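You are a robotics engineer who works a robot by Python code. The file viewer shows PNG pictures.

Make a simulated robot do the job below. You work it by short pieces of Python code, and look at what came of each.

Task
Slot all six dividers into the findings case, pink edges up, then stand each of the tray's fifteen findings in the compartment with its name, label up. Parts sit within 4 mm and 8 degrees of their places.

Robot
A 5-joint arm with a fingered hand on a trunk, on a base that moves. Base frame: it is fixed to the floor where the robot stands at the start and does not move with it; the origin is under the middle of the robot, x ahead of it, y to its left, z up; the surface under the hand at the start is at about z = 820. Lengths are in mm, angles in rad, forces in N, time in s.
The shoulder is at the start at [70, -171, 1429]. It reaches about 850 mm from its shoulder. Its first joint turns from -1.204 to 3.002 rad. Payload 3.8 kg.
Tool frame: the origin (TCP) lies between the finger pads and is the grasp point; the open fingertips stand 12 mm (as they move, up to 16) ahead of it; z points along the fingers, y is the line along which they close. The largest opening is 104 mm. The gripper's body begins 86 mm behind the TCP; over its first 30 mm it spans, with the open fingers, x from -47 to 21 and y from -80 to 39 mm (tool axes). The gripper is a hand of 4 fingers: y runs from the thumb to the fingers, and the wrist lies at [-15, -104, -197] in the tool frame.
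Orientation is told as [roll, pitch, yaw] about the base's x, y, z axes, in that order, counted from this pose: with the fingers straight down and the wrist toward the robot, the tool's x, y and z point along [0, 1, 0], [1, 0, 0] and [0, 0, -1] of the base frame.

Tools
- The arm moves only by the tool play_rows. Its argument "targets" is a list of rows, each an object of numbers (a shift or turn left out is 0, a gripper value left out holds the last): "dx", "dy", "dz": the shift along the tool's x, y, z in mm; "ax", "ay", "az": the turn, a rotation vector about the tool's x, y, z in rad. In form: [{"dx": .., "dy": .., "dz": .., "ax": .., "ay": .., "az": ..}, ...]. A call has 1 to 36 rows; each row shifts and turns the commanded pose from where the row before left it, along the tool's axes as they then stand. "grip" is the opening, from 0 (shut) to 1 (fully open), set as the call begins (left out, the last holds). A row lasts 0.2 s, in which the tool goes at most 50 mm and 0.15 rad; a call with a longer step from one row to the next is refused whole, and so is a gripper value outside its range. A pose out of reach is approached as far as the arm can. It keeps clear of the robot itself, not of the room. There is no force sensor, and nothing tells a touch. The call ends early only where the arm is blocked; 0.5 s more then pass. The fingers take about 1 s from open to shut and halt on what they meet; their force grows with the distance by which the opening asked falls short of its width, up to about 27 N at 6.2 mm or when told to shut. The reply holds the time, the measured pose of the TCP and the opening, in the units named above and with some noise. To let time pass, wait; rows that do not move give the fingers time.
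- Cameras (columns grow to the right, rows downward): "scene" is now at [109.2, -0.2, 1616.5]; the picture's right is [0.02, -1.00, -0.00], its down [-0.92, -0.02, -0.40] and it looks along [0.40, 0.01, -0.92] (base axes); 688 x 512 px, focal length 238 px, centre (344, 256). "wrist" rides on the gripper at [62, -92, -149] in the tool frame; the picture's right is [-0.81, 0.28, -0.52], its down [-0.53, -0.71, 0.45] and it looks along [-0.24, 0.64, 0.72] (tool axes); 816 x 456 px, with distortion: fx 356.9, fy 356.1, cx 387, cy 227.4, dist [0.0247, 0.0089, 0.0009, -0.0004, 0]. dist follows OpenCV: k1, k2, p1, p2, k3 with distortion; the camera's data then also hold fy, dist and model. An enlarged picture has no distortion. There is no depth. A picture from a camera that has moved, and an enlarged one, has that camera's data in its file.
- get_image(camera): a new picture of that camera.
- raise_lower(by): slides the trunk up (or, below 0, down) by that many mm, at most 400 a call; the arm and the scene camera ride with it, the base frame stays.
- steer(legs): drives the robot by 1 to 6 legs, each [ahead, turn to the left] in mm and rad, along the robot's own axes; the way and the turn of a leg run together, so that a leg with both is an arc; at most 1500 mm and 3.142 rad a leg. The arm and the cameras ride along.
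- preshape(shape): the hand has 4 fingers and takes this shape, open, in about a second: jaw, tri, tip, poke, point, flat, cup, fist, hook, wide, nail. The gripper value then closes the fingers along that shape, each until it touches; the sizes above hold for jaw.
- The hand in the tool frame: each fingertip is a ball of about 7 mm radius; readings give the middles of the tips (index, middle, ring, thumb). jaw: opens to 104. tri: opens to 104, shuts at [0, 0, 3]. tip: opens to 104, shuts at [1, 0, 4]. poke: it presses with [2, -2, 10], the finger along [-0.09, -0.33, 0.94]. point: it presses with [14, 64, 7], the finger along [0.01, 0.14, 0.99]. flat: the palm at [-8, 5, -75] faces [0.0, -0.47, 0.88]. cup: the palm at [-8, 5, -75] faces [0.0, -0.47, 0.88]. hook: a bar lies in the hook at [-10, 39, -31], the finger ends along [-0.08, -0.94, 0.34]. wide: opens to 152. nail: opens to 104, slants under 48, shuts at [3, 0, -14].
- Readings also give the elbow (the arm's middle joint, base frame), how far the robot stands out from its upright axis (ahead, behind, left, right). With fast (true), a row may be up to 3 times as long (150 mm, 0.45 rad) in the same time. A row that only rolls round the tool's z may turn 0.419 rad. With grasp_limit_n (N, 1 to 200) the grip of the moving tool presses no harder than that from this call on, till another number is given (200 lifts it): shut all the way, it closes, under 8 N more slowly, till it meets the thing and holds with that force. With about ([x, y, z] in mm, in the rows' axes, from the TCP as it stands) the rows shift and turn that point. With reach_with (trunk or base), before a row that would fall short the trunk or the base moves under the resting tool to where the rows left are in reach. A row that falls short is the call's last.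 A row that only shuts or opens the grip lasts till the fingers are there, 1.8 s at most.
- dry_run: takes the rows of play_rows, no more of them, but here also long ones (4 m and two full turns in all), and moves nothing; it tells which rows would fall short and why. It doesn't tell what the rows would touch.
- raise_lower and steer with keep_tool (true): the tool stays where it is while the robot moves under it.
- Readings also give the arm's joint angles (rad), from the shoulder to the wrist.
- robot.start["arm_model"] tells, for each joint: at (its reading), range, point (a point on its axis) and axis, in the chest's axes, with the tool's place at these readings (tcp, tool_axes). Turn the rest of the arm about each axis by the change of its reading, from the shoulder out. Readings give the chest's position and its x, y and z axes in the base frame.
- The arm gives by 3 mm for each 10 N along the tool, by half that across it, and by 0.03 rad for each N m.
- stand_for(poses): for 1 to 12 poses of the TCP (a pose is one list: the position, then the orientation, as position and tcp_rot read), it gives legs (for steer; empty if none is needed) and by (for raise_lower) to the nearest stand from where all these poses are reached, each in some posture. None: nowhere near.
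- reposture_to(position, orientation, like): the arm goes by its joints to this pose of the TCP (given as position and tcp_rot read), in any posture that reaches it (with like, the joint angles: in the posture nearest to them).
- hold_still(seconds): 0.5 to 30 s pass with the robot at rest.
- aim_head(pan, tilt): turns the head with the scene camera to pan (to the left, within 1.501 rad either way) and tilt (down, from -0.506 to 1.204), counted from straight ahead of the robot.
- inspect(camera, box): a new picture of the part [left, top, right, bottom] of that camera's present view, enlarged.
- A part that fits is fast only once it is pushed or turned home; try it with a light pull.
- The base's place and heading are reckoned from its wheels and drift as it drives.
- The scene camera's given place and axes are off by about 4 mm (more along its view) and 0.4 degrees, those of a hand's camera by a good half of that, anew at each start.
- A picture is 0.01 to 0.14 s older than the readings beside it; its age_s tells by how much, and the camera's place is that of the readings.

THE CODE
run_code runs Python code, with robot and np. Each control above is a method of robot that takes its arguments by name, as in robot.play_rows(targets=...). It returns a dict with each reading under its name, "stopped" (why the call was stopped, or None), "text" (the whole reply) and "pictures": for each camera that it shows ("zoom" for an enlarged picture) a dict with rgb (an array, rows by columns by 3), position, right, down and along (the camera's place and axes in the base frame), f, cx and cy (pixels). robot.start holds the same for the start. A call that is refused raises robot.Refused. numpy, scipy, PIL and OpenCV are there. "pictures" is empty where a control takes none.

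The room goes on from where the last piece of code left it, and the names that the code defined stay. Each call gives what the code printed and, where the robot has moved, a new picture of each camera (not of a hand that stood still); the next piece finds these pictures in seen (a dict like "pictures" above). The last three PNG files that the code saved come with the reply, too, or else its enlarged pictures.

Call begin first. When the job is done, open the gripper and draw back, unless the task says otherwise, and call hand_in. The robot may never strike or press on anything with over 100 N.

Request:
begin()

```text
The code runs in /workdir/runs/start0.
t: 0.0
position: [332.5, -152.3, 1027.5]
tcp_rot: [0.007, 0.0, 0.002]
opening: 103.6
shape: jaw
fingertips: [[6.6, 58.2, 2.6], [-10.6, 59.1, 4.0], [-28.2, 58.7, -0.5], [0.2, -58.7, 1.8]]
joint angles: [-0.384, -0.014, 0.0, 2.496, 0.0, -1.466, -0.012]
elbow: [-31.5, -164.8, 1101.8]
trunk travel left (down, up): [-882.0, 58.0]
robot x, y, heading: [-0.7, -1.1, -0.0]
stands out: [409.0, 272.0, 309.0, 309.0]
chest position: [-0.2, -1.6, 1429.0]
chest axes: [[1.0, 0.0, 0.0], [0.0, 1.0, 0.0001], [0.0, -0.0001, 1.0]]
head pan, tilt: [0.023, 1.162]
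at 0 s; pictures: scene, wrist
```

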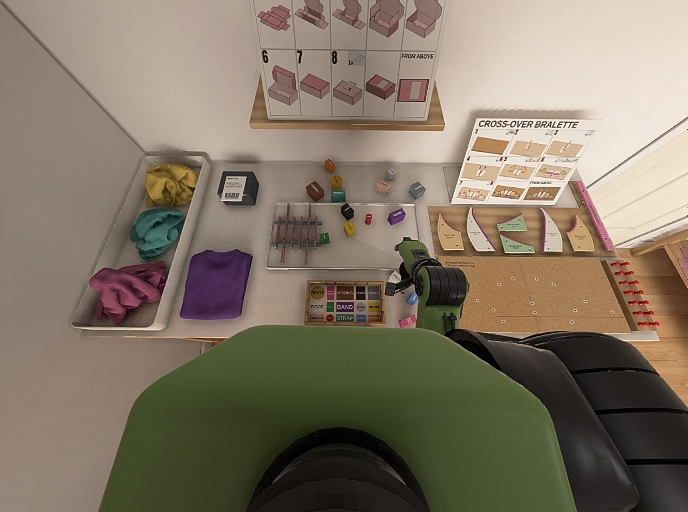

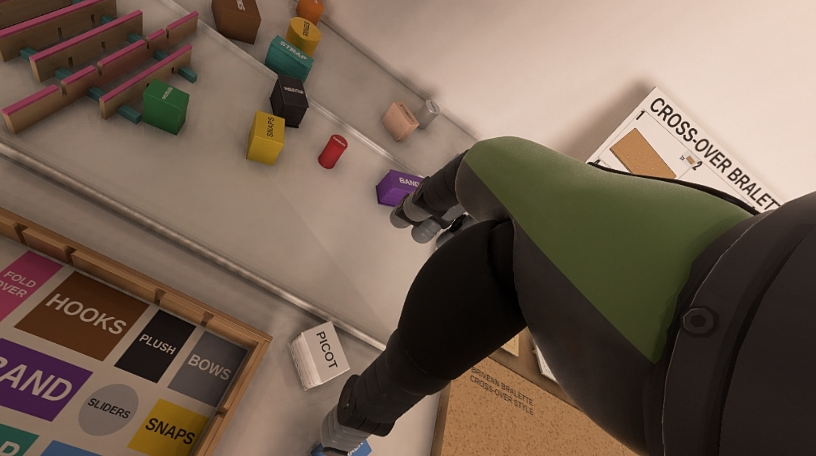

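```python
import json
from PIL import Image
print({k:v for k,v in robot.start.items() if k not in('pictures','text')})
for k,v in robot.start['pictures'].items():
    print(k,{a:b for a,b in v.items() if a!='rgb'})
r=robot.inspect(camera='scene',box=[255,145,445,335])
z=r['pictures']['zoom'];print({a:b for a,b in z.items() if a!='rgb'}, z['rgb'].shape)
r=robot.inspect(camera='scene',box=[295,265,410,335])
r=robot.inspect(camera='scene',box=[262,195,362,275])
```

```text
{'stopped': None, 't': 0.0, 'position': [332.5, -152.3, 1027.5], 'tcp_rot': [0.007, 0.0, 0.002], 'opening': 103.6, 'shape': 'jaw', 'fingertips': [[6.6, 58.2, 2.6], [-10.6, 59.1, 4.0], [-28.2, 58.7, -0.5], [0.2, -58.7, 1.8]], 'joint angles': [-0.384, -0.014, 0.0, 2.496, 0.0, -1.466, -0.012], 'elbow': [-31.5, -164.8, 1101.8], 'trunk travel left (down, up)': [-882.0, 58.0], 'robot x, y, heading': [-0.7, -1.1, -0.0], 'stands out': [409.0, 272.0, 309.0, 309.0], 'chest position': [-0.2, -1.6, 1429.0], 'chest axes': [[1.0, 0.0, 0.0], [0.0, 1.0, 0.0001], [0.0, -0.0001, 1.0]], 'head pan, tilt': [0.023, 1.162], 'arm_model': {'at': [-0.38432, -0.01414, 0.0, 2.49582, 0.0, -1.46573, -0.01169], 'range': [[-1.15192, 2.96706], [-0.40143, 2.56563], [0.0, 0.0], [0.03491, 2.51327], [0.0, 0.0], [-2.00713, 2.00713], [-3.00197, 3.00197]], 'point': [[70.0, -100.2, 0.1], [70.0, -169.4, 0.1], [31.8, -168.0, -94.3], [-29.8, -164.7, -325.8], [63.2, -165.4, -304.5], [228.5, -167.6, -205.3], [261.6, -167.2, -249.2]], 'axis': [[0.0, -1.0, 0.0001], [-0.9271, 0.0, 0.3749], [0.0, 0.0, 0.0], [-0.0053, -0.9999, -0.0129], [0.0, 0.0, 0.0], [-0.0053, -0.9999, -0.0129], [0.6019, 0.0072, -0.7985]], 'slides': [False, False, False, False, False, False, False], 'tcp': [332.9, -151.0, -402.4], 'tool_axes': [[-0.0041, 1.0, 0.0059], [1.0, 0.0041, 0.0002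], [0.0002, 0.0059, -1.0]]}}
scene {'position': array([ 1.0920e+02, -2.0000e-01,  1.6165e+03]), 'right': array([ 2.190e-02, -9.998e-01, -1.000e-04]), 'down': array([-0.9177, -0.0201, -0.3967]), 'along': array([ 0.3966,  0.0088, -0.918 ]), 'f': 238.4, 'cx': 344.0, 'cy': 256.0, 'age_s': 0.089}
wrist {'position': array([ 240.3,  -93.1, 1175.9]), 'right': array([ 0.2774, -0.8125,  0.5128]), 'down': array([-0.7103, -0.5328, -0.4599]), 'along': array([ 0.6468, -0.2367, -0.7249]), 'f': 356.9, 'cx': 387.0, 'cy': 227.4, 'fy': 356.1, 'dist': array([ 0.0247,  0.0089,  0.0009, -0.0004,  0.    ]), 'model': 'radial', 'age_s': 0.08}
{'position': array([ 1.0920e+02, -2.0000e-01,  1.6165e+03]), 'right': array([ 2.190e-02, -9.998e-01, -1.000e-04]), 'down': array([-0.9177, -0.0201, -0.3967]), 'along': array([ 0.3966,  0.0088, -0.918 ]), 'f': 642.6, 'cx': 327.8, 'cy': 299.1, 'age_s': 0.089} (512, 688, 3)
at 0 s; pictures: 002_zoom.png, 003_zoom.png, 004_zoom.png
```

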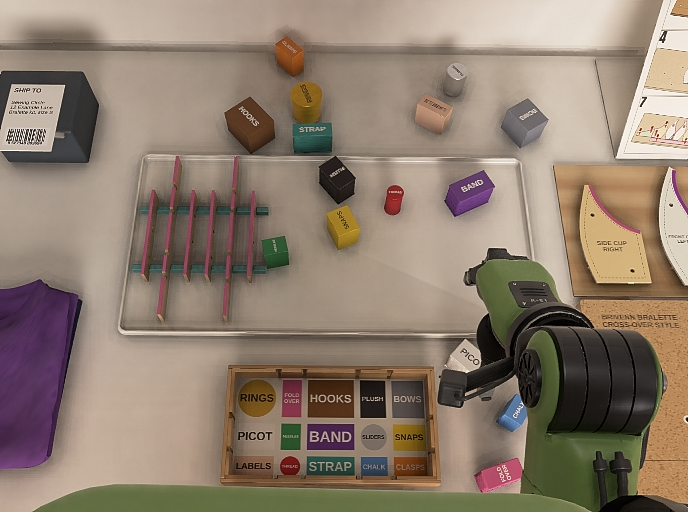

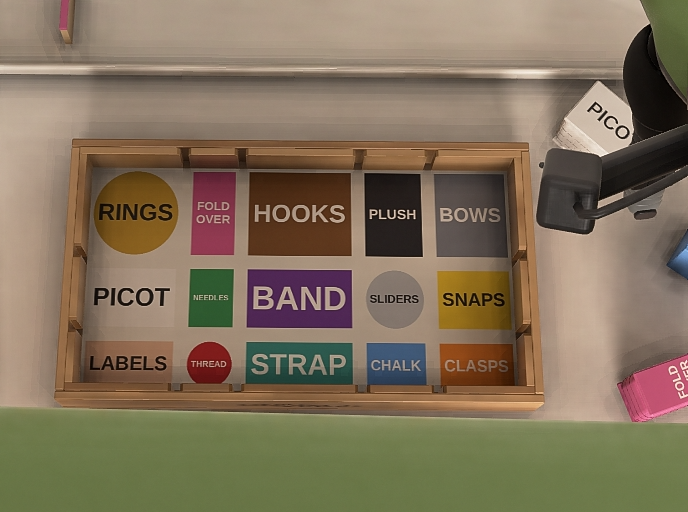

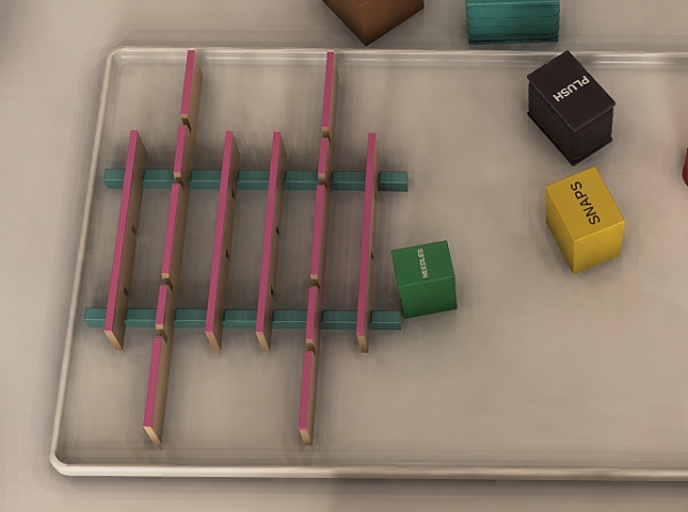

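```python
import os
print(os.getcwd())
r=robot.inspect(camera='scene',box=[295,150,375,210])
r=robot.inspect(camera='scene',box=[355,160,435,230])
r=robot.inspect(camera='scene',box=[370,265,450,335])
```

```text
/workdir/runs/start0
at 0 s; pictures: 005_zoom.png, 006_zoom.png, 007_zoom.png
```

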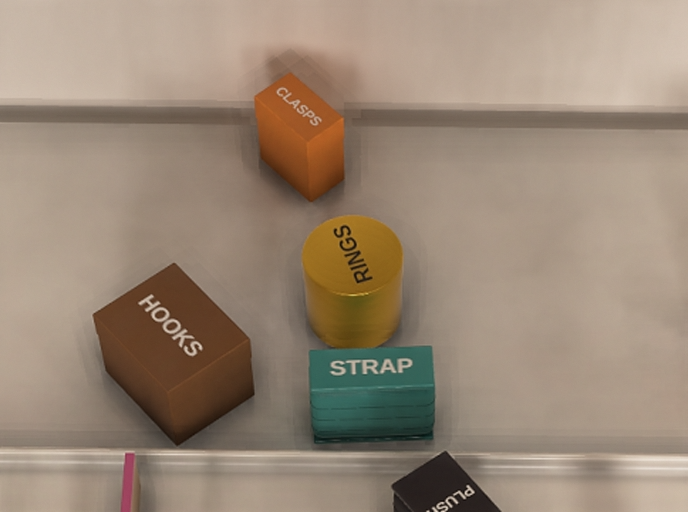

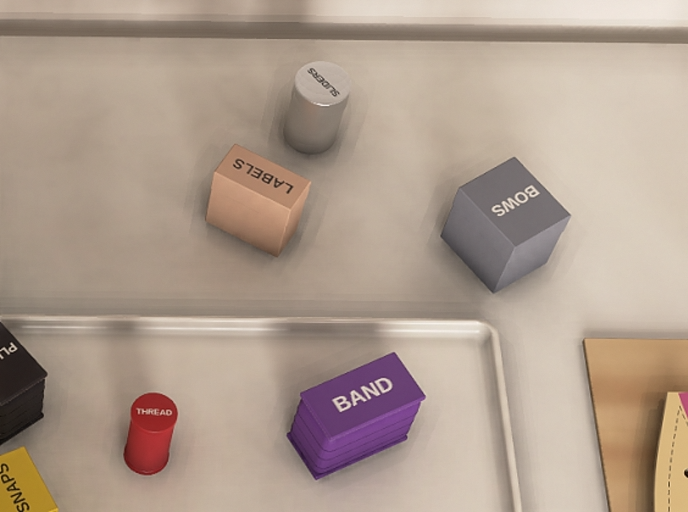

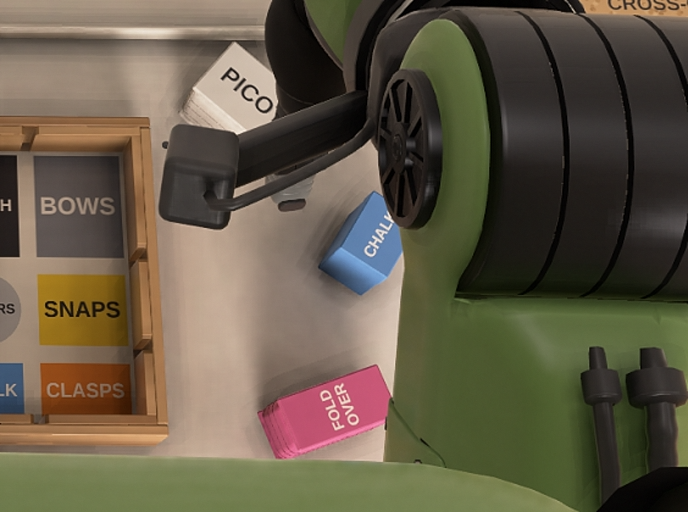

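```python
lib = r'''
import numpy as np, cv2, pickle, json
from scipy.spatial.transform import Rotation as Rot
from scipy.optimize import least_squares
from PIL import Image, ImageDraw
np.set_printoptions(precision=3,suppress=True,linewidth=160)
R0=np.array([[0,1,0],[1,0,0],[0,0,-1.]]).T
def rpy2R(r): return Rot.from_euler('xyz',r).as_matrix()@R0
def R2rpy(R): return Rot.from_matrix(R@R0.T).as_euler('xyz')
def rv(v): return Rot.from_rotvec(np.array(v,float)).as_matrix()
def Rz(a): return rv([0,0,a])
def camR(p):
    M=np.array([p['right'],p['down'],p['along']],float).T
    U,s,V=np.linalg.svd(M); return U@V
def ray(p,u,v):
    f=p['f'];fy=p.get('fy',f)
    if p.get('dist') is not None:
        K=np.array([[f,0,p['cx']],[0,fy,p['cy']],[0,0,1.]])
        x,y=cv2.undistortPoints(np.array([[[u,v]]],float),K,np.array(p['dist'],float))[0,0]
    else: x,y=(u-p['cx'])/f,(v-p['cy'])/fy
    d=camR(p)@np.array([x,y,1.]); return np.array(p['position'],float),d/np.linalg.norm(d)
def onz(p,u,v,z):
    o,d=ray(p,u,v); return o+d*(z-o[2])/d[2]
def proj(p,X):
    X=np.atleast_2d(np.array(X,float)); c=(X-np.array(p['position']))@camR(p)
    x=c[:,0]/c[:,2];y=c[:,1]/c[:,2]
    if p.get('dist') is not None:
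        k1,k2,p1,p2,k3=p['dist'];r2=x*x+y*y;k=1+k1*r2+k2*r2*r2+k3*r2**3
        x,y=x*k+2*p1*x*y+p2*(r2+2*x*x),y*k+p1*(r2+2*y*y)+2*p2*x*y
    return np.stack([p['f']*x+p['cx'],p.get('fy',p['f'])*y+p['cy']],1)
def tri(obs):
    A=np.zeros((3,3));b=np.zeros(3);rs=[]
    for p,u,v in obs:
        o,d=ray(p,u,v);M=np.eye(3)-np.outer(d,d);A+=M;b+=M@o;rs.append((o,M))
    X=np.linalg.solve(A,b); return X,[float(np.linalg.norm(M@(X-o))) for o,M in rs]
AM=robot.start['arm_model']
JI=[0,1,3,5,6]
Q0=np.array(AM['at'])[JI];QR=np.array(AM['range'])[JI];JP=np.array(AM['point'])[JI];JA=np.array(AM['axis'])[JI]
JA=JA/np.linalg.norm(JA,axis=1)[:,None]
TR0=np.array(AM['tool_axes']).T;_U,_s,_V=np.linalg.svd(TR0);TR0=_U@_V;TP0=np.array(AM['tcp'])
def _rod(a,t):
    K=np.array([[0,-a[2],a[1]],[a[2],0,-a[0]],[-a[1],a[0],0]]);return np.eye(3)+np.sin(t)*K+(1-np.cos(t))*K@K
def fk(q,pts=False):
    R=np.eye(3);t=np.zeros(3);P=[];A=[]
    for i in range(5):
        P.append(R@JP[i]+t);A.append(R@JA[i])
        Ri=_rod(JA[i],q[i]-Q0[i]);t=t+R@(JP[i]-Ri@JP[i]);R=R@Ri
    if pts: return R@TP0+t,R@TR0,np.array(P),np.array(A)
    return R@TP0+t,R@TR0
'''
open('/workdir/lib1.py','w').write(lib); exec(lib)
S0=robot.start['pictures']['scene']
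for n,(u,v,z) in dict(caseTL=(307,281,850),caseTR=(383,281.5,850),caseBL=(304,324,850),caseBR=(386,324.5,850),trayTL=(272,203,830),trayBR=(425,270,830),tableF=(340,338,820),tableB=(340,162,820),clasps=(329,163,865),bows=(418,188,865),fold=(409,321,865),rack=(296,230,850)).items():
    print(n,onz(S0,u,v,z))
for q in [Q0]:
    p,R,P,A=fk(q,True);print(p,R2rpy(R));print(P)
    print('roll axis in tool',R.T@A[4],'wrist',R.T@(P[3]-p),R.T@(P[4]-p))
print([m for m in dir(robot) if not m.startswith('_')])
```

```text
caseTL [346.416 129.088 850.   ]
caseTR [ 350.244 -125.431  850.   ]
caseBL [206.696 126.776 850.   ]
caseBR [ 210.785 -128.783  850.   ]
trayTL [672.256 298.573 830.   ]
trayBR [ 401.774 -277.668  830.   ]
tableF [170.061  13.893 820.   ]
tableB [902.094  34.819 820.   ]
clasps [850.885  78.109 865.   ]
bows [ 730.294 -276.409  865.   ]
fold [ 220.778 -197.403  865.   ]
rack [540.595 185.823 850.   ]
[ 332.9 -151.  -402.4] [ 0.006 -0.     0.004]
[[  70.  -100.2    0.1]
 [  70.  -169.4    0.1]
 [ -29.8 -164.7 -325.8]
 [ 228.5 -167.6 -205.3]
 [ 261.6 -167.2 -249.2]]
roll axis in tool [0.    0.602 0.799] wrist [ -15.009 -104.425 -197.214] [ -15.003  -71.333 -153.306]
['Refused', 'start']
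at 0 s; pictures: none, as the robot has not moved
```

```python
lib = r'''
def ik6(p,R,q0,h0,base=(0,0,0),hr=(547,1487),nfev=60):
    Rb=Rz(base[2]);pl=Rb.T@(np.array(p,float)-np.array([base[0],base[1],0]));Rl=Rb.T@R
    def f(x):
        pp,RR=fk(x[:5]);return np.r_[pp+[0,0,x[5]*300]-pl,300*Rot.from_matrix(RR@Rl.T).as_rotvec()]
    lo=np.r_[QR[:,0],hr[0]/300];hi=np.r_[QR[:,1],hr[1]/300]
    x0=np.clip(np.r_[q0,h0/300],lo+1e-4,hi-1e-4)
    s=least_squares(f,x0,bounds=(lo,hi),max_nfev=nfev)
    return s.x[:5],s.x[5]*300,np.linalg.norm(s.fun)
def Rdown(yaw): return rpy2R([0,0,yaw])
WR=np.array([-15.009,-104.425,-197.214]);RA=np.array([0,0.6019,0.7985])
SH=np.array([70,-169.4,0.])
def ikall(p,R,base=(0,0,0),hr=(1000,1487)):
    # scan the trunk's height for solutions
    Rb=Rz(base[2]);pl=Rb.T@(np.array(p,float)-np.array([base[0],base[1],0]));Rl=Rb.T@R
    w=pl+Rl@WR;a=Rl@RA;out=[]
    rng=np.random.default_rng(0)
    for h in np.linspace(hr[0],hr[1],4):
      for q in ([0.3,0.1,1.5,-0.8,0],[0.8,0.8,1.2,-0.5,1],[0.8,0.8,1.2,-0.5,-1],[-0.3,0.5,2,-1,-1],[-0.3,0.5,2,-1,1],[1.2,0.3,1,-1,2.5],[1.2,0.3,1,-1,-2.5]):
        qq,hh,e=ik6(p,R,q,h,base,hr,40)
        if e<0.5 and not any(np.abs(qq-o[0]).max()<0.03 for o in out): out.append((qq,hh))
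    return out
'''
open('/workdir/lib2.py','w').write(lib); exec(lib)
import time
t=time.time()
for P in ([280,0,850],[500,180,850]):
  for yaw in range(-120,181,30):
    s=ikall(P,Rdown(np.radians(yaw)))
    print(P,yaw,[(np.round(q,2).tolist(),round(h)) for q,h in s])
print(time.time()-t)
```

```text
[280, 0, 850] -120 []
[280, 0, 850] -90 []
[280, 0, 850] -60 []
[280, 0, 850] -30 []
[280, 0, 850] 0 []
[280, 0, 850] 30 []
[280, 0, 850] 60 []
[280, 0, 850] 90 []
[280, 0, 850] 120 []
[280, 0, 850] 150 []
[280, 0, 850] 180 []
[500, 180, 850] -120 []
[500, 180, 850] -90 []
[500, 180, 850] -60 []
[500, 180, 850] -30 []
[500, 180, 850] 0 []
[500, 180, 850] 30 []
[500, 180, 850] 60 []
[500, 180, 850] 90 []
[500, 180, 850] 120 []
[500, 180, 850] 150 []
[500, 180, 850] 180 []
36.01508617401123
at 0 s; pictures: none, as the robot has not moved
```

```python
try:
    import matplotlib; matplotlib.use('Agg'); import matplotlib.pyplot as plt; HAVE_PLT=True
except Exception as e: print(e); HAVE_PLT=False
def sample(N=400000,zt=850):
    rng=np.random.default_rng(0)
    q1=rng.uniform(-1.15,2.0,N);q2=rng.uniform(-0.40,1.8,N);q4=rng.uniform(0.035,2.51,N)
    def R_(i,q): return Rot.from_rotvec(np.outer(q-Q0[i],JA[i]))
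    R1=R_(0,q1);R2=R_(1,q2);R4=R_(2,q4)
    R12=R1*R2;R124=R12*R4
    w=JP[2]+R4.apply(JP[3]-JP[2]);w=JP[1]+R2.apply(w-JP[1]);w=JP[0]+R1.apply(w-JP[0])
    n=R124.apply(JA[3]);a0=R124.apply(JA[4]);b0=np.cross(n,a0)
    out=[]
    A=np.hypot(a0[:,2],b0[:,2]);ph=np.arctan2(b0[:,2],a0[:,2])
    ok=A>0.7985
    for sg in (1,-1):
        t=ph+sg*np.arccos(np.clip(-0.7985/A,-1,1));t=(t+np.pi)%(2*np.pi)-np.pi
        a=a0*np.cos(t)[:,None]+b0*np.sin(t)[:,None]
        q6=Q0[3]+t;q6=(q6+np.pi)%(2*np.pi)-np.pi
        yaw=np.arctan2(a[:,1],a[:,0])
        Rt=Rot.from_rotvec(np.outer(yaw,[0,0,1]))
        p=w-Rt.apply(R0@WR)
        h=zt-p[:,2]
        m=ok&(np.abs(q6)<2.0)&(h<1487)&(h>1000)
        out.append(np.c_[p[:,0],p[:,1],yaw,h,q1,q2,q4,q6][m])
    return np.vstack(out)
SM=sample(1500000)
print(SM.shape)
import colorsys
W=330;im=Image.new('RGB',(W*4,W*3),'white');d=ImageDraw.Draw(im)
for k,yw in enumerate([-90,-60,-45,-30,-15,0,15,30,45,60,90,120]):
    ox,oy=(k%4)*W,(k//4)*W
    f=lambda x,y:(ox+(400-y)/1400*W,oy+(1000-x)/1400*W)
    for g in range(-400,1001,200):
        d.line([f(g,400),f(g,-1000)],fill=(200,200,200) if g else 'black')
    for g in range(-1000,401,200):
        d.line([f(-400,g),f(1000,g)],fill=(200,200,200) if g else 'black')
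    m=SM[np.abs(np.degrees(SM[:,2])-yw)<1.5]
    for r in m[:6000]:
        c=tuple(int(255*v) for v in colorsys.hsv_to_rgb((r[3]-1000)/487*0.8,1,0.9))
        d.point(f(r[0],r[1]),fill=c)
    d.text((ox+5,oy+5),str(yw),fill='black')
im.save('ws.png')
```

```text
No module named 'matplotlib'
(626543, 8)
at 0 s; pictures: ws.png
```

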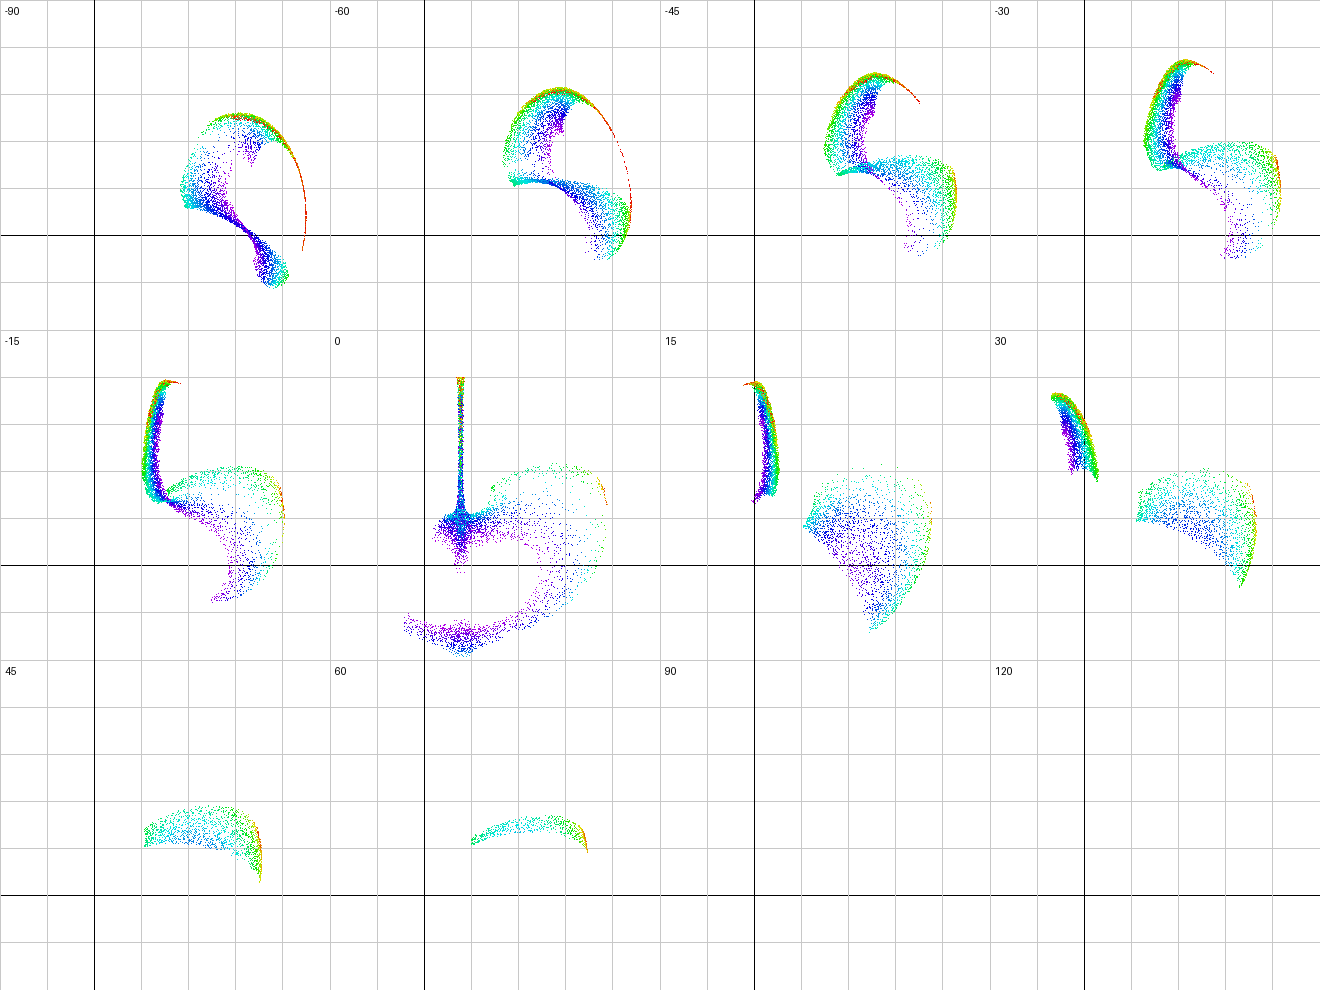

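```python
ims=[]
for pan,tilt in [(1.5,0.9),(-1.5,0.9),(1.5,0.2),(-1.5,0.2)]:
    r=robot.aim_head(pan=pan,tilt=tilt)
    p=r['pictures'].get('scene') or robot.get_image(camera='scene')['pictures']['scene']
    ims.append(p)
    print(p['position'],p['along'])
LOOK=ims
Image.fromarray(np.vstack([np.hstack([ims[0]['rgb'],ims[1]['rgb']]),np.hstack([ims[2]['rgb'],ims[3]['rgb']])])).save('look.png')
r=robot.aim_head(pan=0,tilt=1.162)
print(r['text'])
```

```text
[  55.6   74.6 1634.4] [ 0.045  0.619 -0.784]
[  55.6  -77.5 1634.4] [ 0.045 -0.619 -0.784]
[  56.9   92.7 1696.6] [ 0.071  0.977 -0.2  ]
[  56.9  -95.6 1696.5] [ 0.072 -0.977 -0.201]
t: 13.0
position: [332.5, -152.3, 1027.5]
tcp_rot: [0.007, 0.0, 0.002]
opening: 103.6
shape: jaw
fingertips: [[6.6, 58.2, 2.6], [-10.6, 59.1, 4.0], [-28.2, 58.7, -0.5], [0.2, -58.7, 1.8]]
joint angles: [-0.384, -0.014, 0.0, 2.496, 0.0, -1.466, -0.012]
elbow: [-31.5, -164.8, 1101.8]
trunk travel left (down, up): [-882.0, 58.0]
robot x, y, heading: [-0.7, -1.1, -0.0]
stands out: [409.0, 272.0, 309.0, 309.0]
chest position: [-0.2, -1.6, 1429.0]
chest axes: [[1.0, 0.0, 0.0], [0.0, 1.0, 0.0001], [0.0, -0.0001, 1.0]]
head pan, tilt: [0.0, 1.162]
at 13 s; pictures: scene, wrist, look.png
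```

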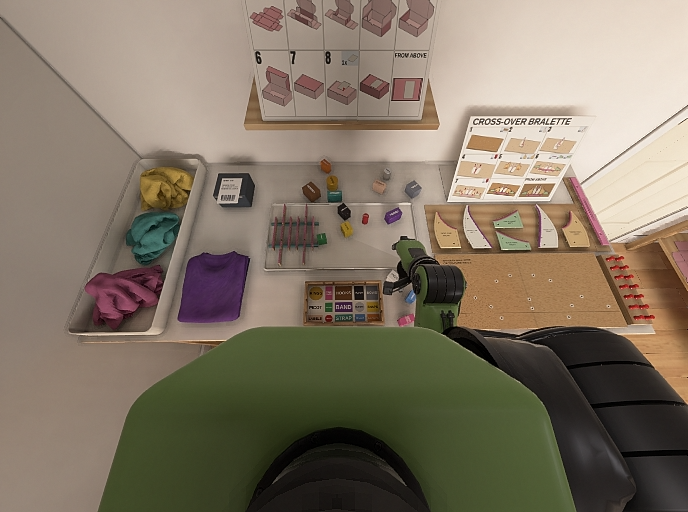

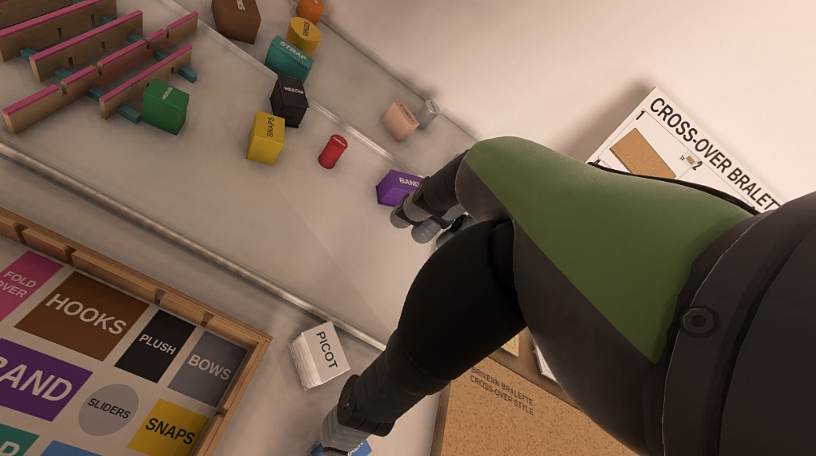

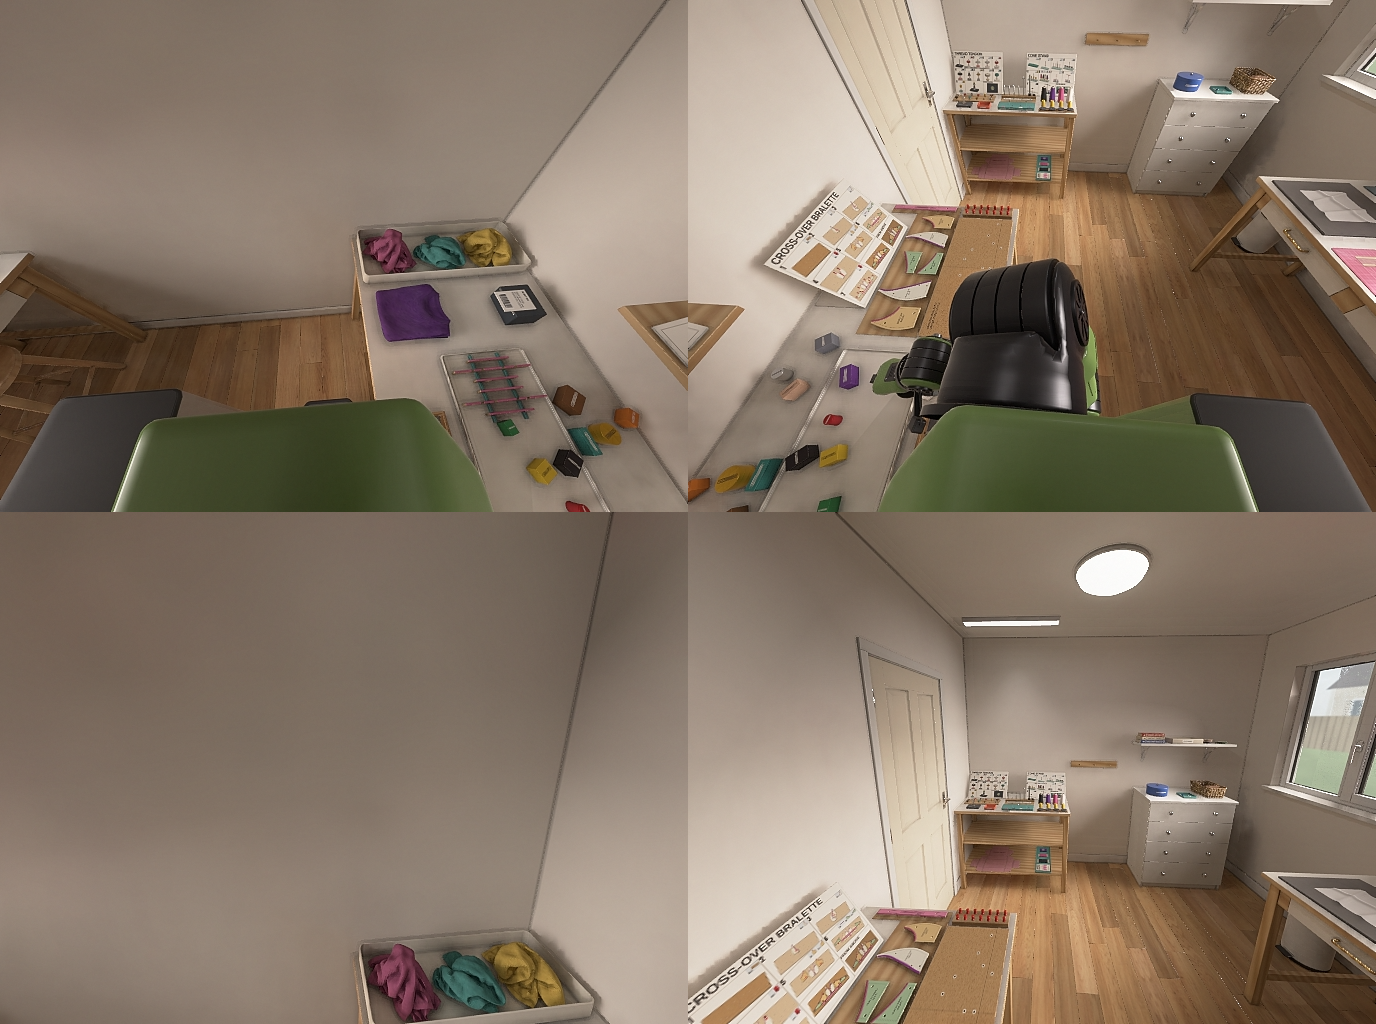

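```python
L,Rr=LOOK[0],LOOK[1]
print('left wall floor',onz(L,150,330,0),onz(L,350,314,0))
print('rear table corner',onz(L,33,255,750),onz(L,0,285,750),'leg foot',onz(L,140,341,0))
print('stool',onz(L,10,370,450),onz(L,125,395,0))
print('our table leg',onz(L,357,320,0),'corner',onz(L,352,235,820),'edge',onz(L,375,395,820))
print('rear table right',onz(Rr,1260-688,178,750),onz(Rr,1375-688,310,750),'foot',onz(Rr,1194-688,270,0))
print('our table right',onz(Rr,1018-688,210,820))
print('shelf',tri([(L,618,305),(S0,251,125)]), tri([(L,618,305),(S0,251,124)]))
print('wall',onz(S0,147,153,820),onz(S0,440,163,820))
```

```text
left wall floor [-1256.803   803.992     0.   ] [154.125 821.608   0.   ]
rear table corner [-1365.996   886.804   750.   ] [-1386.195   722.062   750.   ] leg foot [-1291.693   729.511     0.   ]
stool [-1456.13   455.25   450.  ] [-1234.234   403.075     0.   ]
our table leg [200.393 771.825   0.   ] corner [148.988 840.54  820.   ] edge [156.225 184.096 820.   ]
rear table right [-1299.928 -1515.947   750.   ] [-1286.24  -600.48   750.  ] foot [-1211.439 -1318.182     0.   ]
our table right [  196.235 -1016.732   820.   ]
shelf (array([ 744.231,  292.776, 1110.341]), [6.353770007647602, 6.353770007647579]) (array([ 746.252,  293.017, 1110.439]), [7.658055741526957, 7.6580557415269235])
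wall [936.121 899.943 820.   ] [ 905.899 -402.983  820.   ]
at 13 s; pictures: none, as the robot has not moved
```

```python
lib = r'''
LOG=[]
ST={}
def upd(r):
    for k in ('t','position','tcp_rot','opening','shape','fingertips','joint angles','elbow','trunk travel left (down, up)','robot x, y, heading','stands out','chest position','chest axes','head pan, tilt','stopped'):
        if k in r: ST[k]=r[k]
    if r.get('stopped'): print('STOPPED:',r['stopped'])
    return r
def pose(): return np.array(ST['position'],float),rpy2R(ST['tcp_rot'])
def qnow(): return np.array(ST['joint angles'])[JI]
def hnow(): return ST['chest position'][2]
def q7(q): return [float(q[0]),float(q[1]),0.,float(q[2]),0.,float(q[3]),float(q[4])]
def chest():
    M=np.array(ST['chest axes'],float).T;U,s,V=np.linalg.svd(M)
    return np.array(ST['chest position'],float),U@V
def fkw(q,h=None):
    c,Rc=chest();c=c.copy()
    if h is not None:c[2]=h
    p,R=fk(q);return c+Rc@p,Rc@R
def show():
    print('t',ST['t'],'p',ST['position'],'rpy',ST['tcp_rot'],'open',ST['opening'],'q',qnow(),'h',hnow(),'base',ST['robot x, y, heading'])
def goq(q):
    p,R=fkw(q);r=upd(robot.reposture_to(position=p.tolist(),orientation=R2rpy(R).tolist(),like=q7(q)));return r
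PIC={}
def zoom(cam,box,name=None):
    r=robot.inspect(camera=cam,box=[float(b) for b in box]);p=dict(r['pictures']['zoom']);p['st']=dict(ST);p['cam']=cam
    if name:PIC[name]=p
    return p
def snap(cam,name=None):
    r=robot.get_image(camera=cam);upd(r);p=dict(r['pictures'][cam]);p['st']=dict(ST);p['cam']=cam
    if name:PIC[name]=p
    return p
def save(img,name):
    Image.fromarray(img['rgb'] if isinstance(img,dict) else img).save(name)
def tile(ps,cols=2):
    ims=[p['rgb'] if isinstance(p,dict) else p for p in ps];h=max(i.shape[0] for i in ims);w=max(i.shape[1] for i in ims)
    rows=-(-len(ims)//cols);o=np.zeros((rows*h,cols*w,3),np.uint8)
    for k,i in enumerate(ims): o[k//cols*h:k//cols*h+i.shape[0],k%cols*w:k%cols*w+i.shape[1]]=i
    return o
'''
open('/workdir/lib3.py','w').write(lib); exec(lib)
upd(r)
t=time.time()
snap('scene','s0');print(time.time()-t)
for n,b in dict(case=[287,265,402,351],rack=[245,190,360,276],far=[290,145,405,231],right=[345,160,460,246],ship=[190,150,305,236],cork=[420,200,535,286]).items():
    t=time.time();p=zoom('scene',b,'s0_'+n);print(n,p['f'],p['cx'],p['cy'],p['rgb'].shape,time.time()-t)
print(robot.get_image(camera='scene')['text'])
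for q in ([0.0,0,2.2,-0.3,1.57],[0.0,0,2.0,-0.6,0.9],[0,-0.2,2.0,-0.8,-1.57]):
    p,R=fkw(q);print(p,R.T)
```

```text
1.1615288257598877
case 1419.6 341.0 -53.6 (512, 688, 3) 0.8068523406982422
rack 1419.6 591.1 392.9 (512, 688, 3) 0.7810845375061035
far 1419.6 323.2 660.8 (512, 688, 3) 0.7735934257507324
right 1419.6 -4.3 571.5 (512, 688, 3) 0.922452449798584
ship 1419.6 918.5 631.1 (512, 688, 3) 0.7677178382873535
cork 1419.6 -450.8 333.4 (512, 688, 3) 1.0247201919555664
taken
[ 549.78  -135.72  1317.811] [[-0.323  0.001  0.946]
 [ 0.569 -0.799  0.195]
 [ 0.756  0.602  0.258]]
[ 585.002 -134.074 1133.074] [[ 0.133  0.622  0.772]
 [ 0.677 -0.626  0.387]
 [ 0.723  0.471 -0.504]]
[ 569.526 -137.586 1086.52 ] [[-0.362  0.186 -0.913]
 [ 0.561  0.826 -0.054]
 [ 0.744 -0.532 -0.403]]
at 13 s; pictures: 022_zoom.png, 023_zoom.png, 024_zoom.png
```

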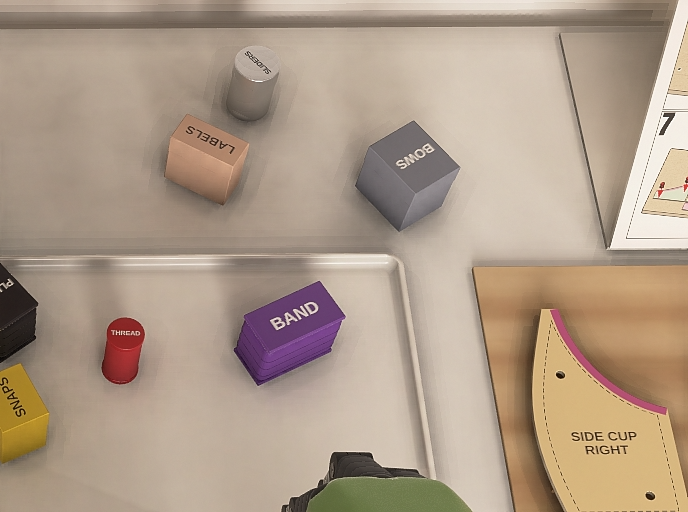

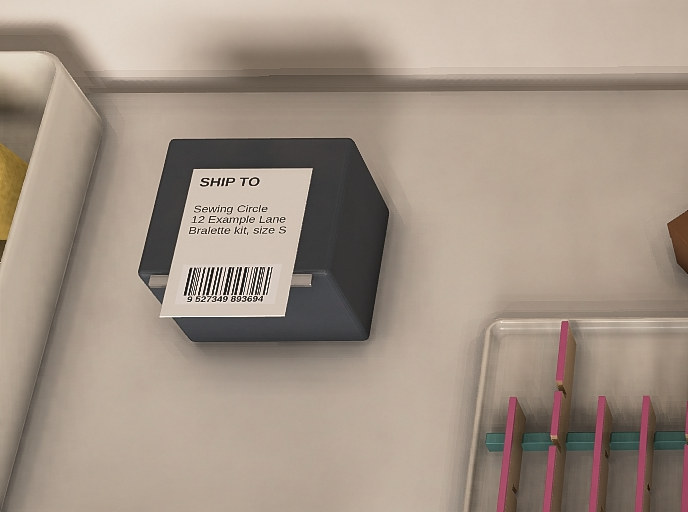

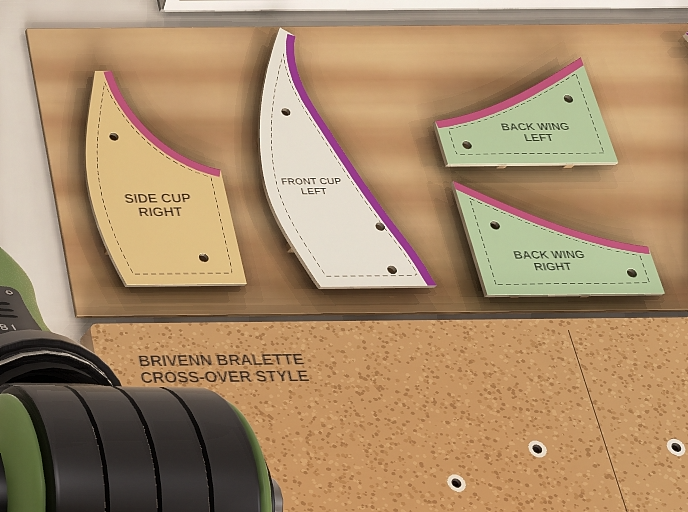

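```python
q=[0.0,-0.1,2.25,-0.9,1.4]
p,R=fkw(q);print(p,R.T, (np.array(S0['position'])-p)@R)
r=goq(q);show()
r=upd(robot.aim_head(pan=-0.2,tilt=0.8))
def zoom_at(cam,X,half,name=None,base=None):
    p=base or snap(cam);u,v=proj(p,X)[0];H,W=p['rgb'].shape[:2];hy=half*H/W
    u=np.clip(u,half,W-half);v=np.clip(v,hy,H-hy)
    return zoom(cam,[u-half,v-hy,u+half,v+hy],name)
ims=[]
for sh in ('tip','nail'):
    upd(robot.preshape(shape=sh))
    for g in (0.4,0.12):
        upd(robot.play_rows(targets=[{}],grip=g));print(sh,g,ST['opening'],ST['fingertips'])
        p,R=pose();ims.append(zoom_at('scene',p+R@[0,0,-45],60,f'hand_{sh}_{g}'))
save(tile(ims),'hand.png')
```

```text
[ 555.594 -111.508 1209.713] [[ 0.216  0.073  0.974]
 [ 0.617 -0.783 -0.078]
 [ 0.757  0.617 -0.214]] [ 307.941 -394.207 -356.239]
t 15.3 p [555.4, -111.6, 1210.7] rpy [1.351, 0.082, -0.905] open 103.7 q [ 0.003 -0.099  2.251 -0.908  1.403] h 1429.0 base [-0.7, -1.1, -0.0]
tip 0.4 41.8 [[-0.3, 28.1, 3.8], [-8.8, -4.1, -46.5], [-25.1, -7.0, -55.3], [-0.2, -29.2, 3.3]]
tip 0.12 12.7 [[1.0, 12.5, 3.5], [-8.8, -4.1, -46.5], [-25.1, -7.0, -55.3], [0.1, -14.0, 2.6]]
nail 0.4 41.8 [[0.7, 27.7, -14.6], [-7.7, -3.8, -46.4], [-25.1, -7.0, -55.3], [1.8, -28.8, -15.2]]
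nail 0.12 12.8 [[3.2, 12.5, -13.8], [-9.0, -3.8, -46.8], [-25.1, -7.0, -55.3], [2.5, -13.8, -14.9]]
at 24 s; pictures: scene, wrist, hand.png
```

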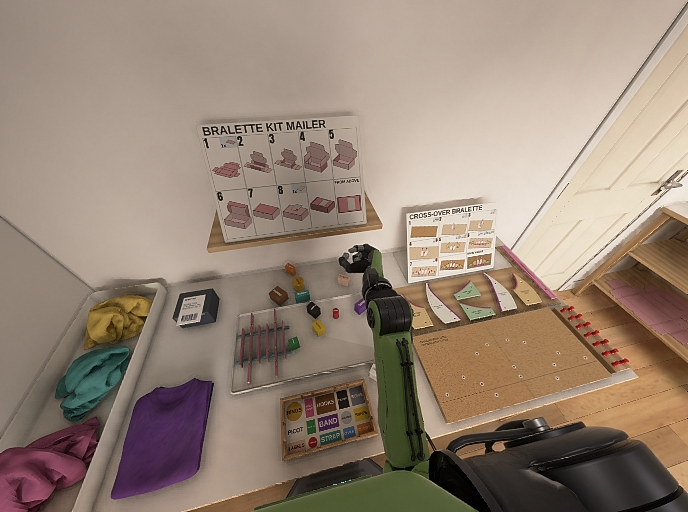

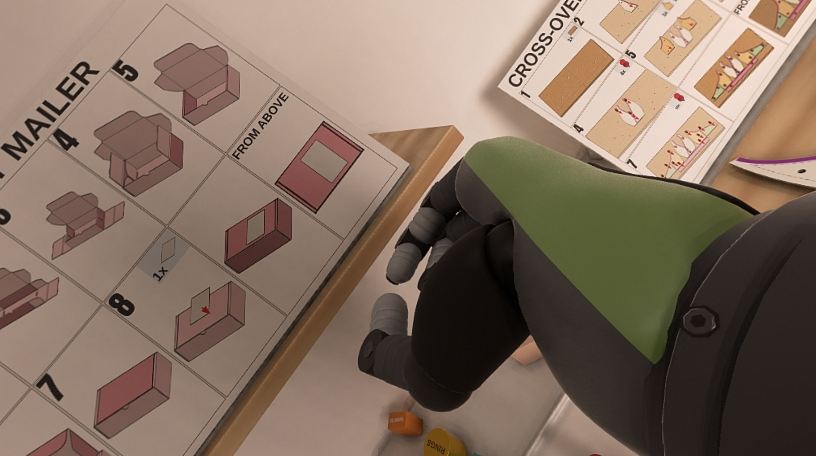

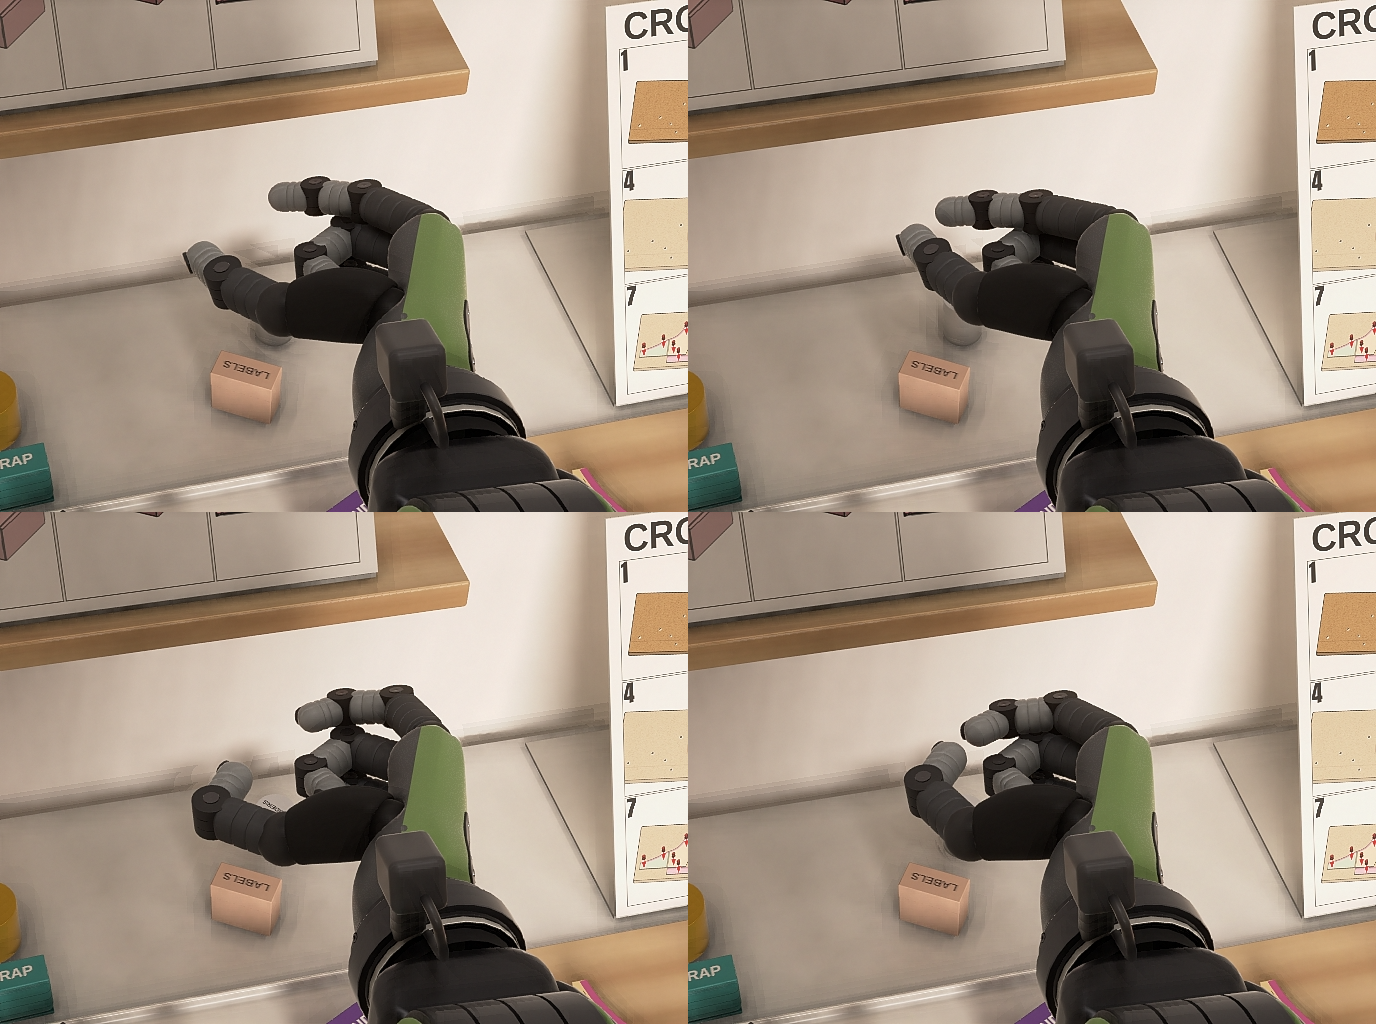

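```python
q=[0.0,-0.1,2.3,0.0,1.4]
p,R=fkw(q);print(p,R.T, (np.array(S0['position'])-p)@R)
r=goq(q);show()
r=upd(robot.aim_head(pan=-0.2,tilt=0.6))
ims=[]
for sh in ('jaw','tri','tip'):
    upd(robot.preshape(shape=sh))
    for g in (0.4,0.08):
        upd(robot.play_rows(targets=[{}],grip=g));print(sh,g,ST['opening'],ST['fingertips'])
        p,R=pose();ims.append(zoom_at('scene',p+R@[0,0,-45],58,f'hand2_{sh}_{g}'))
        snap('wrist',f'handw_{sh}_{g}')
save(tile(ims),'hand.png')
save(tile([PIC[f'handw_{sh}_{g}'] for sh in ('jaw','tri','tip') for g in (0.4,0.08)]),'handw.png')
```

```text
[ 489.061 -131.931 1413.494] [[-0.657  0.096  0.748]
 [ 0.358 -0.833  0.421]
 [ 0.664  0.545  0.513]] [ 413.93  -160.324  -76.269]
t 26.3 p [488.1, -132.1, 1412.2] rpy [2.17, -0.439, -1.161] open 13.3 q [-0.002 -0.094  2.299  0.002  1.403] h 1429.0 base [-0.7, -1.1, -0.0]
jaw 0.4 40.9 [[6.6, 27.1, 4.0], [-11.2, 26.5, 3.7], [-26.5, 29.0, 0.4], [0.4, -28.3, 3.2]]
jaw 0.08 8.5 [[5.8, 9.0, 3.9], [-11.2, 9.7, 3.1], [-27.1, 11.2, 0.8], [0.4, -8.7, 1.5]]
tri 0.4 40.3 [[8.8, 26.3, 3.3], [-9.0, 27.7, 4.2], [-24.6, -6.7, -56.3], [0.2, -28.2, 3.3]]
tri 0.08 6.1 [[7.5, 10.4, 4.5], [-9.7, 10.5, 3.6], [-24.6, -6.7, -56.3], [0.5, -11.3, 3.3]]
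tip 0.4 40.5 [[-0.1, 26.4, 4.4], [-8.8, -3.9, -47.8], [-24.6, -6.7, -56.3], [0.3, -28.7, 3.0]]
tip 0.08 7.2 [[1.3, 11.0, 3.6], [-8.8, -3.9, -47.8], [-24.6, -6.7, -56.3], [-1.3, -12.0, 2.9]]
at 39 s; pictures: scene, wrist, hand.png, handw.png
```

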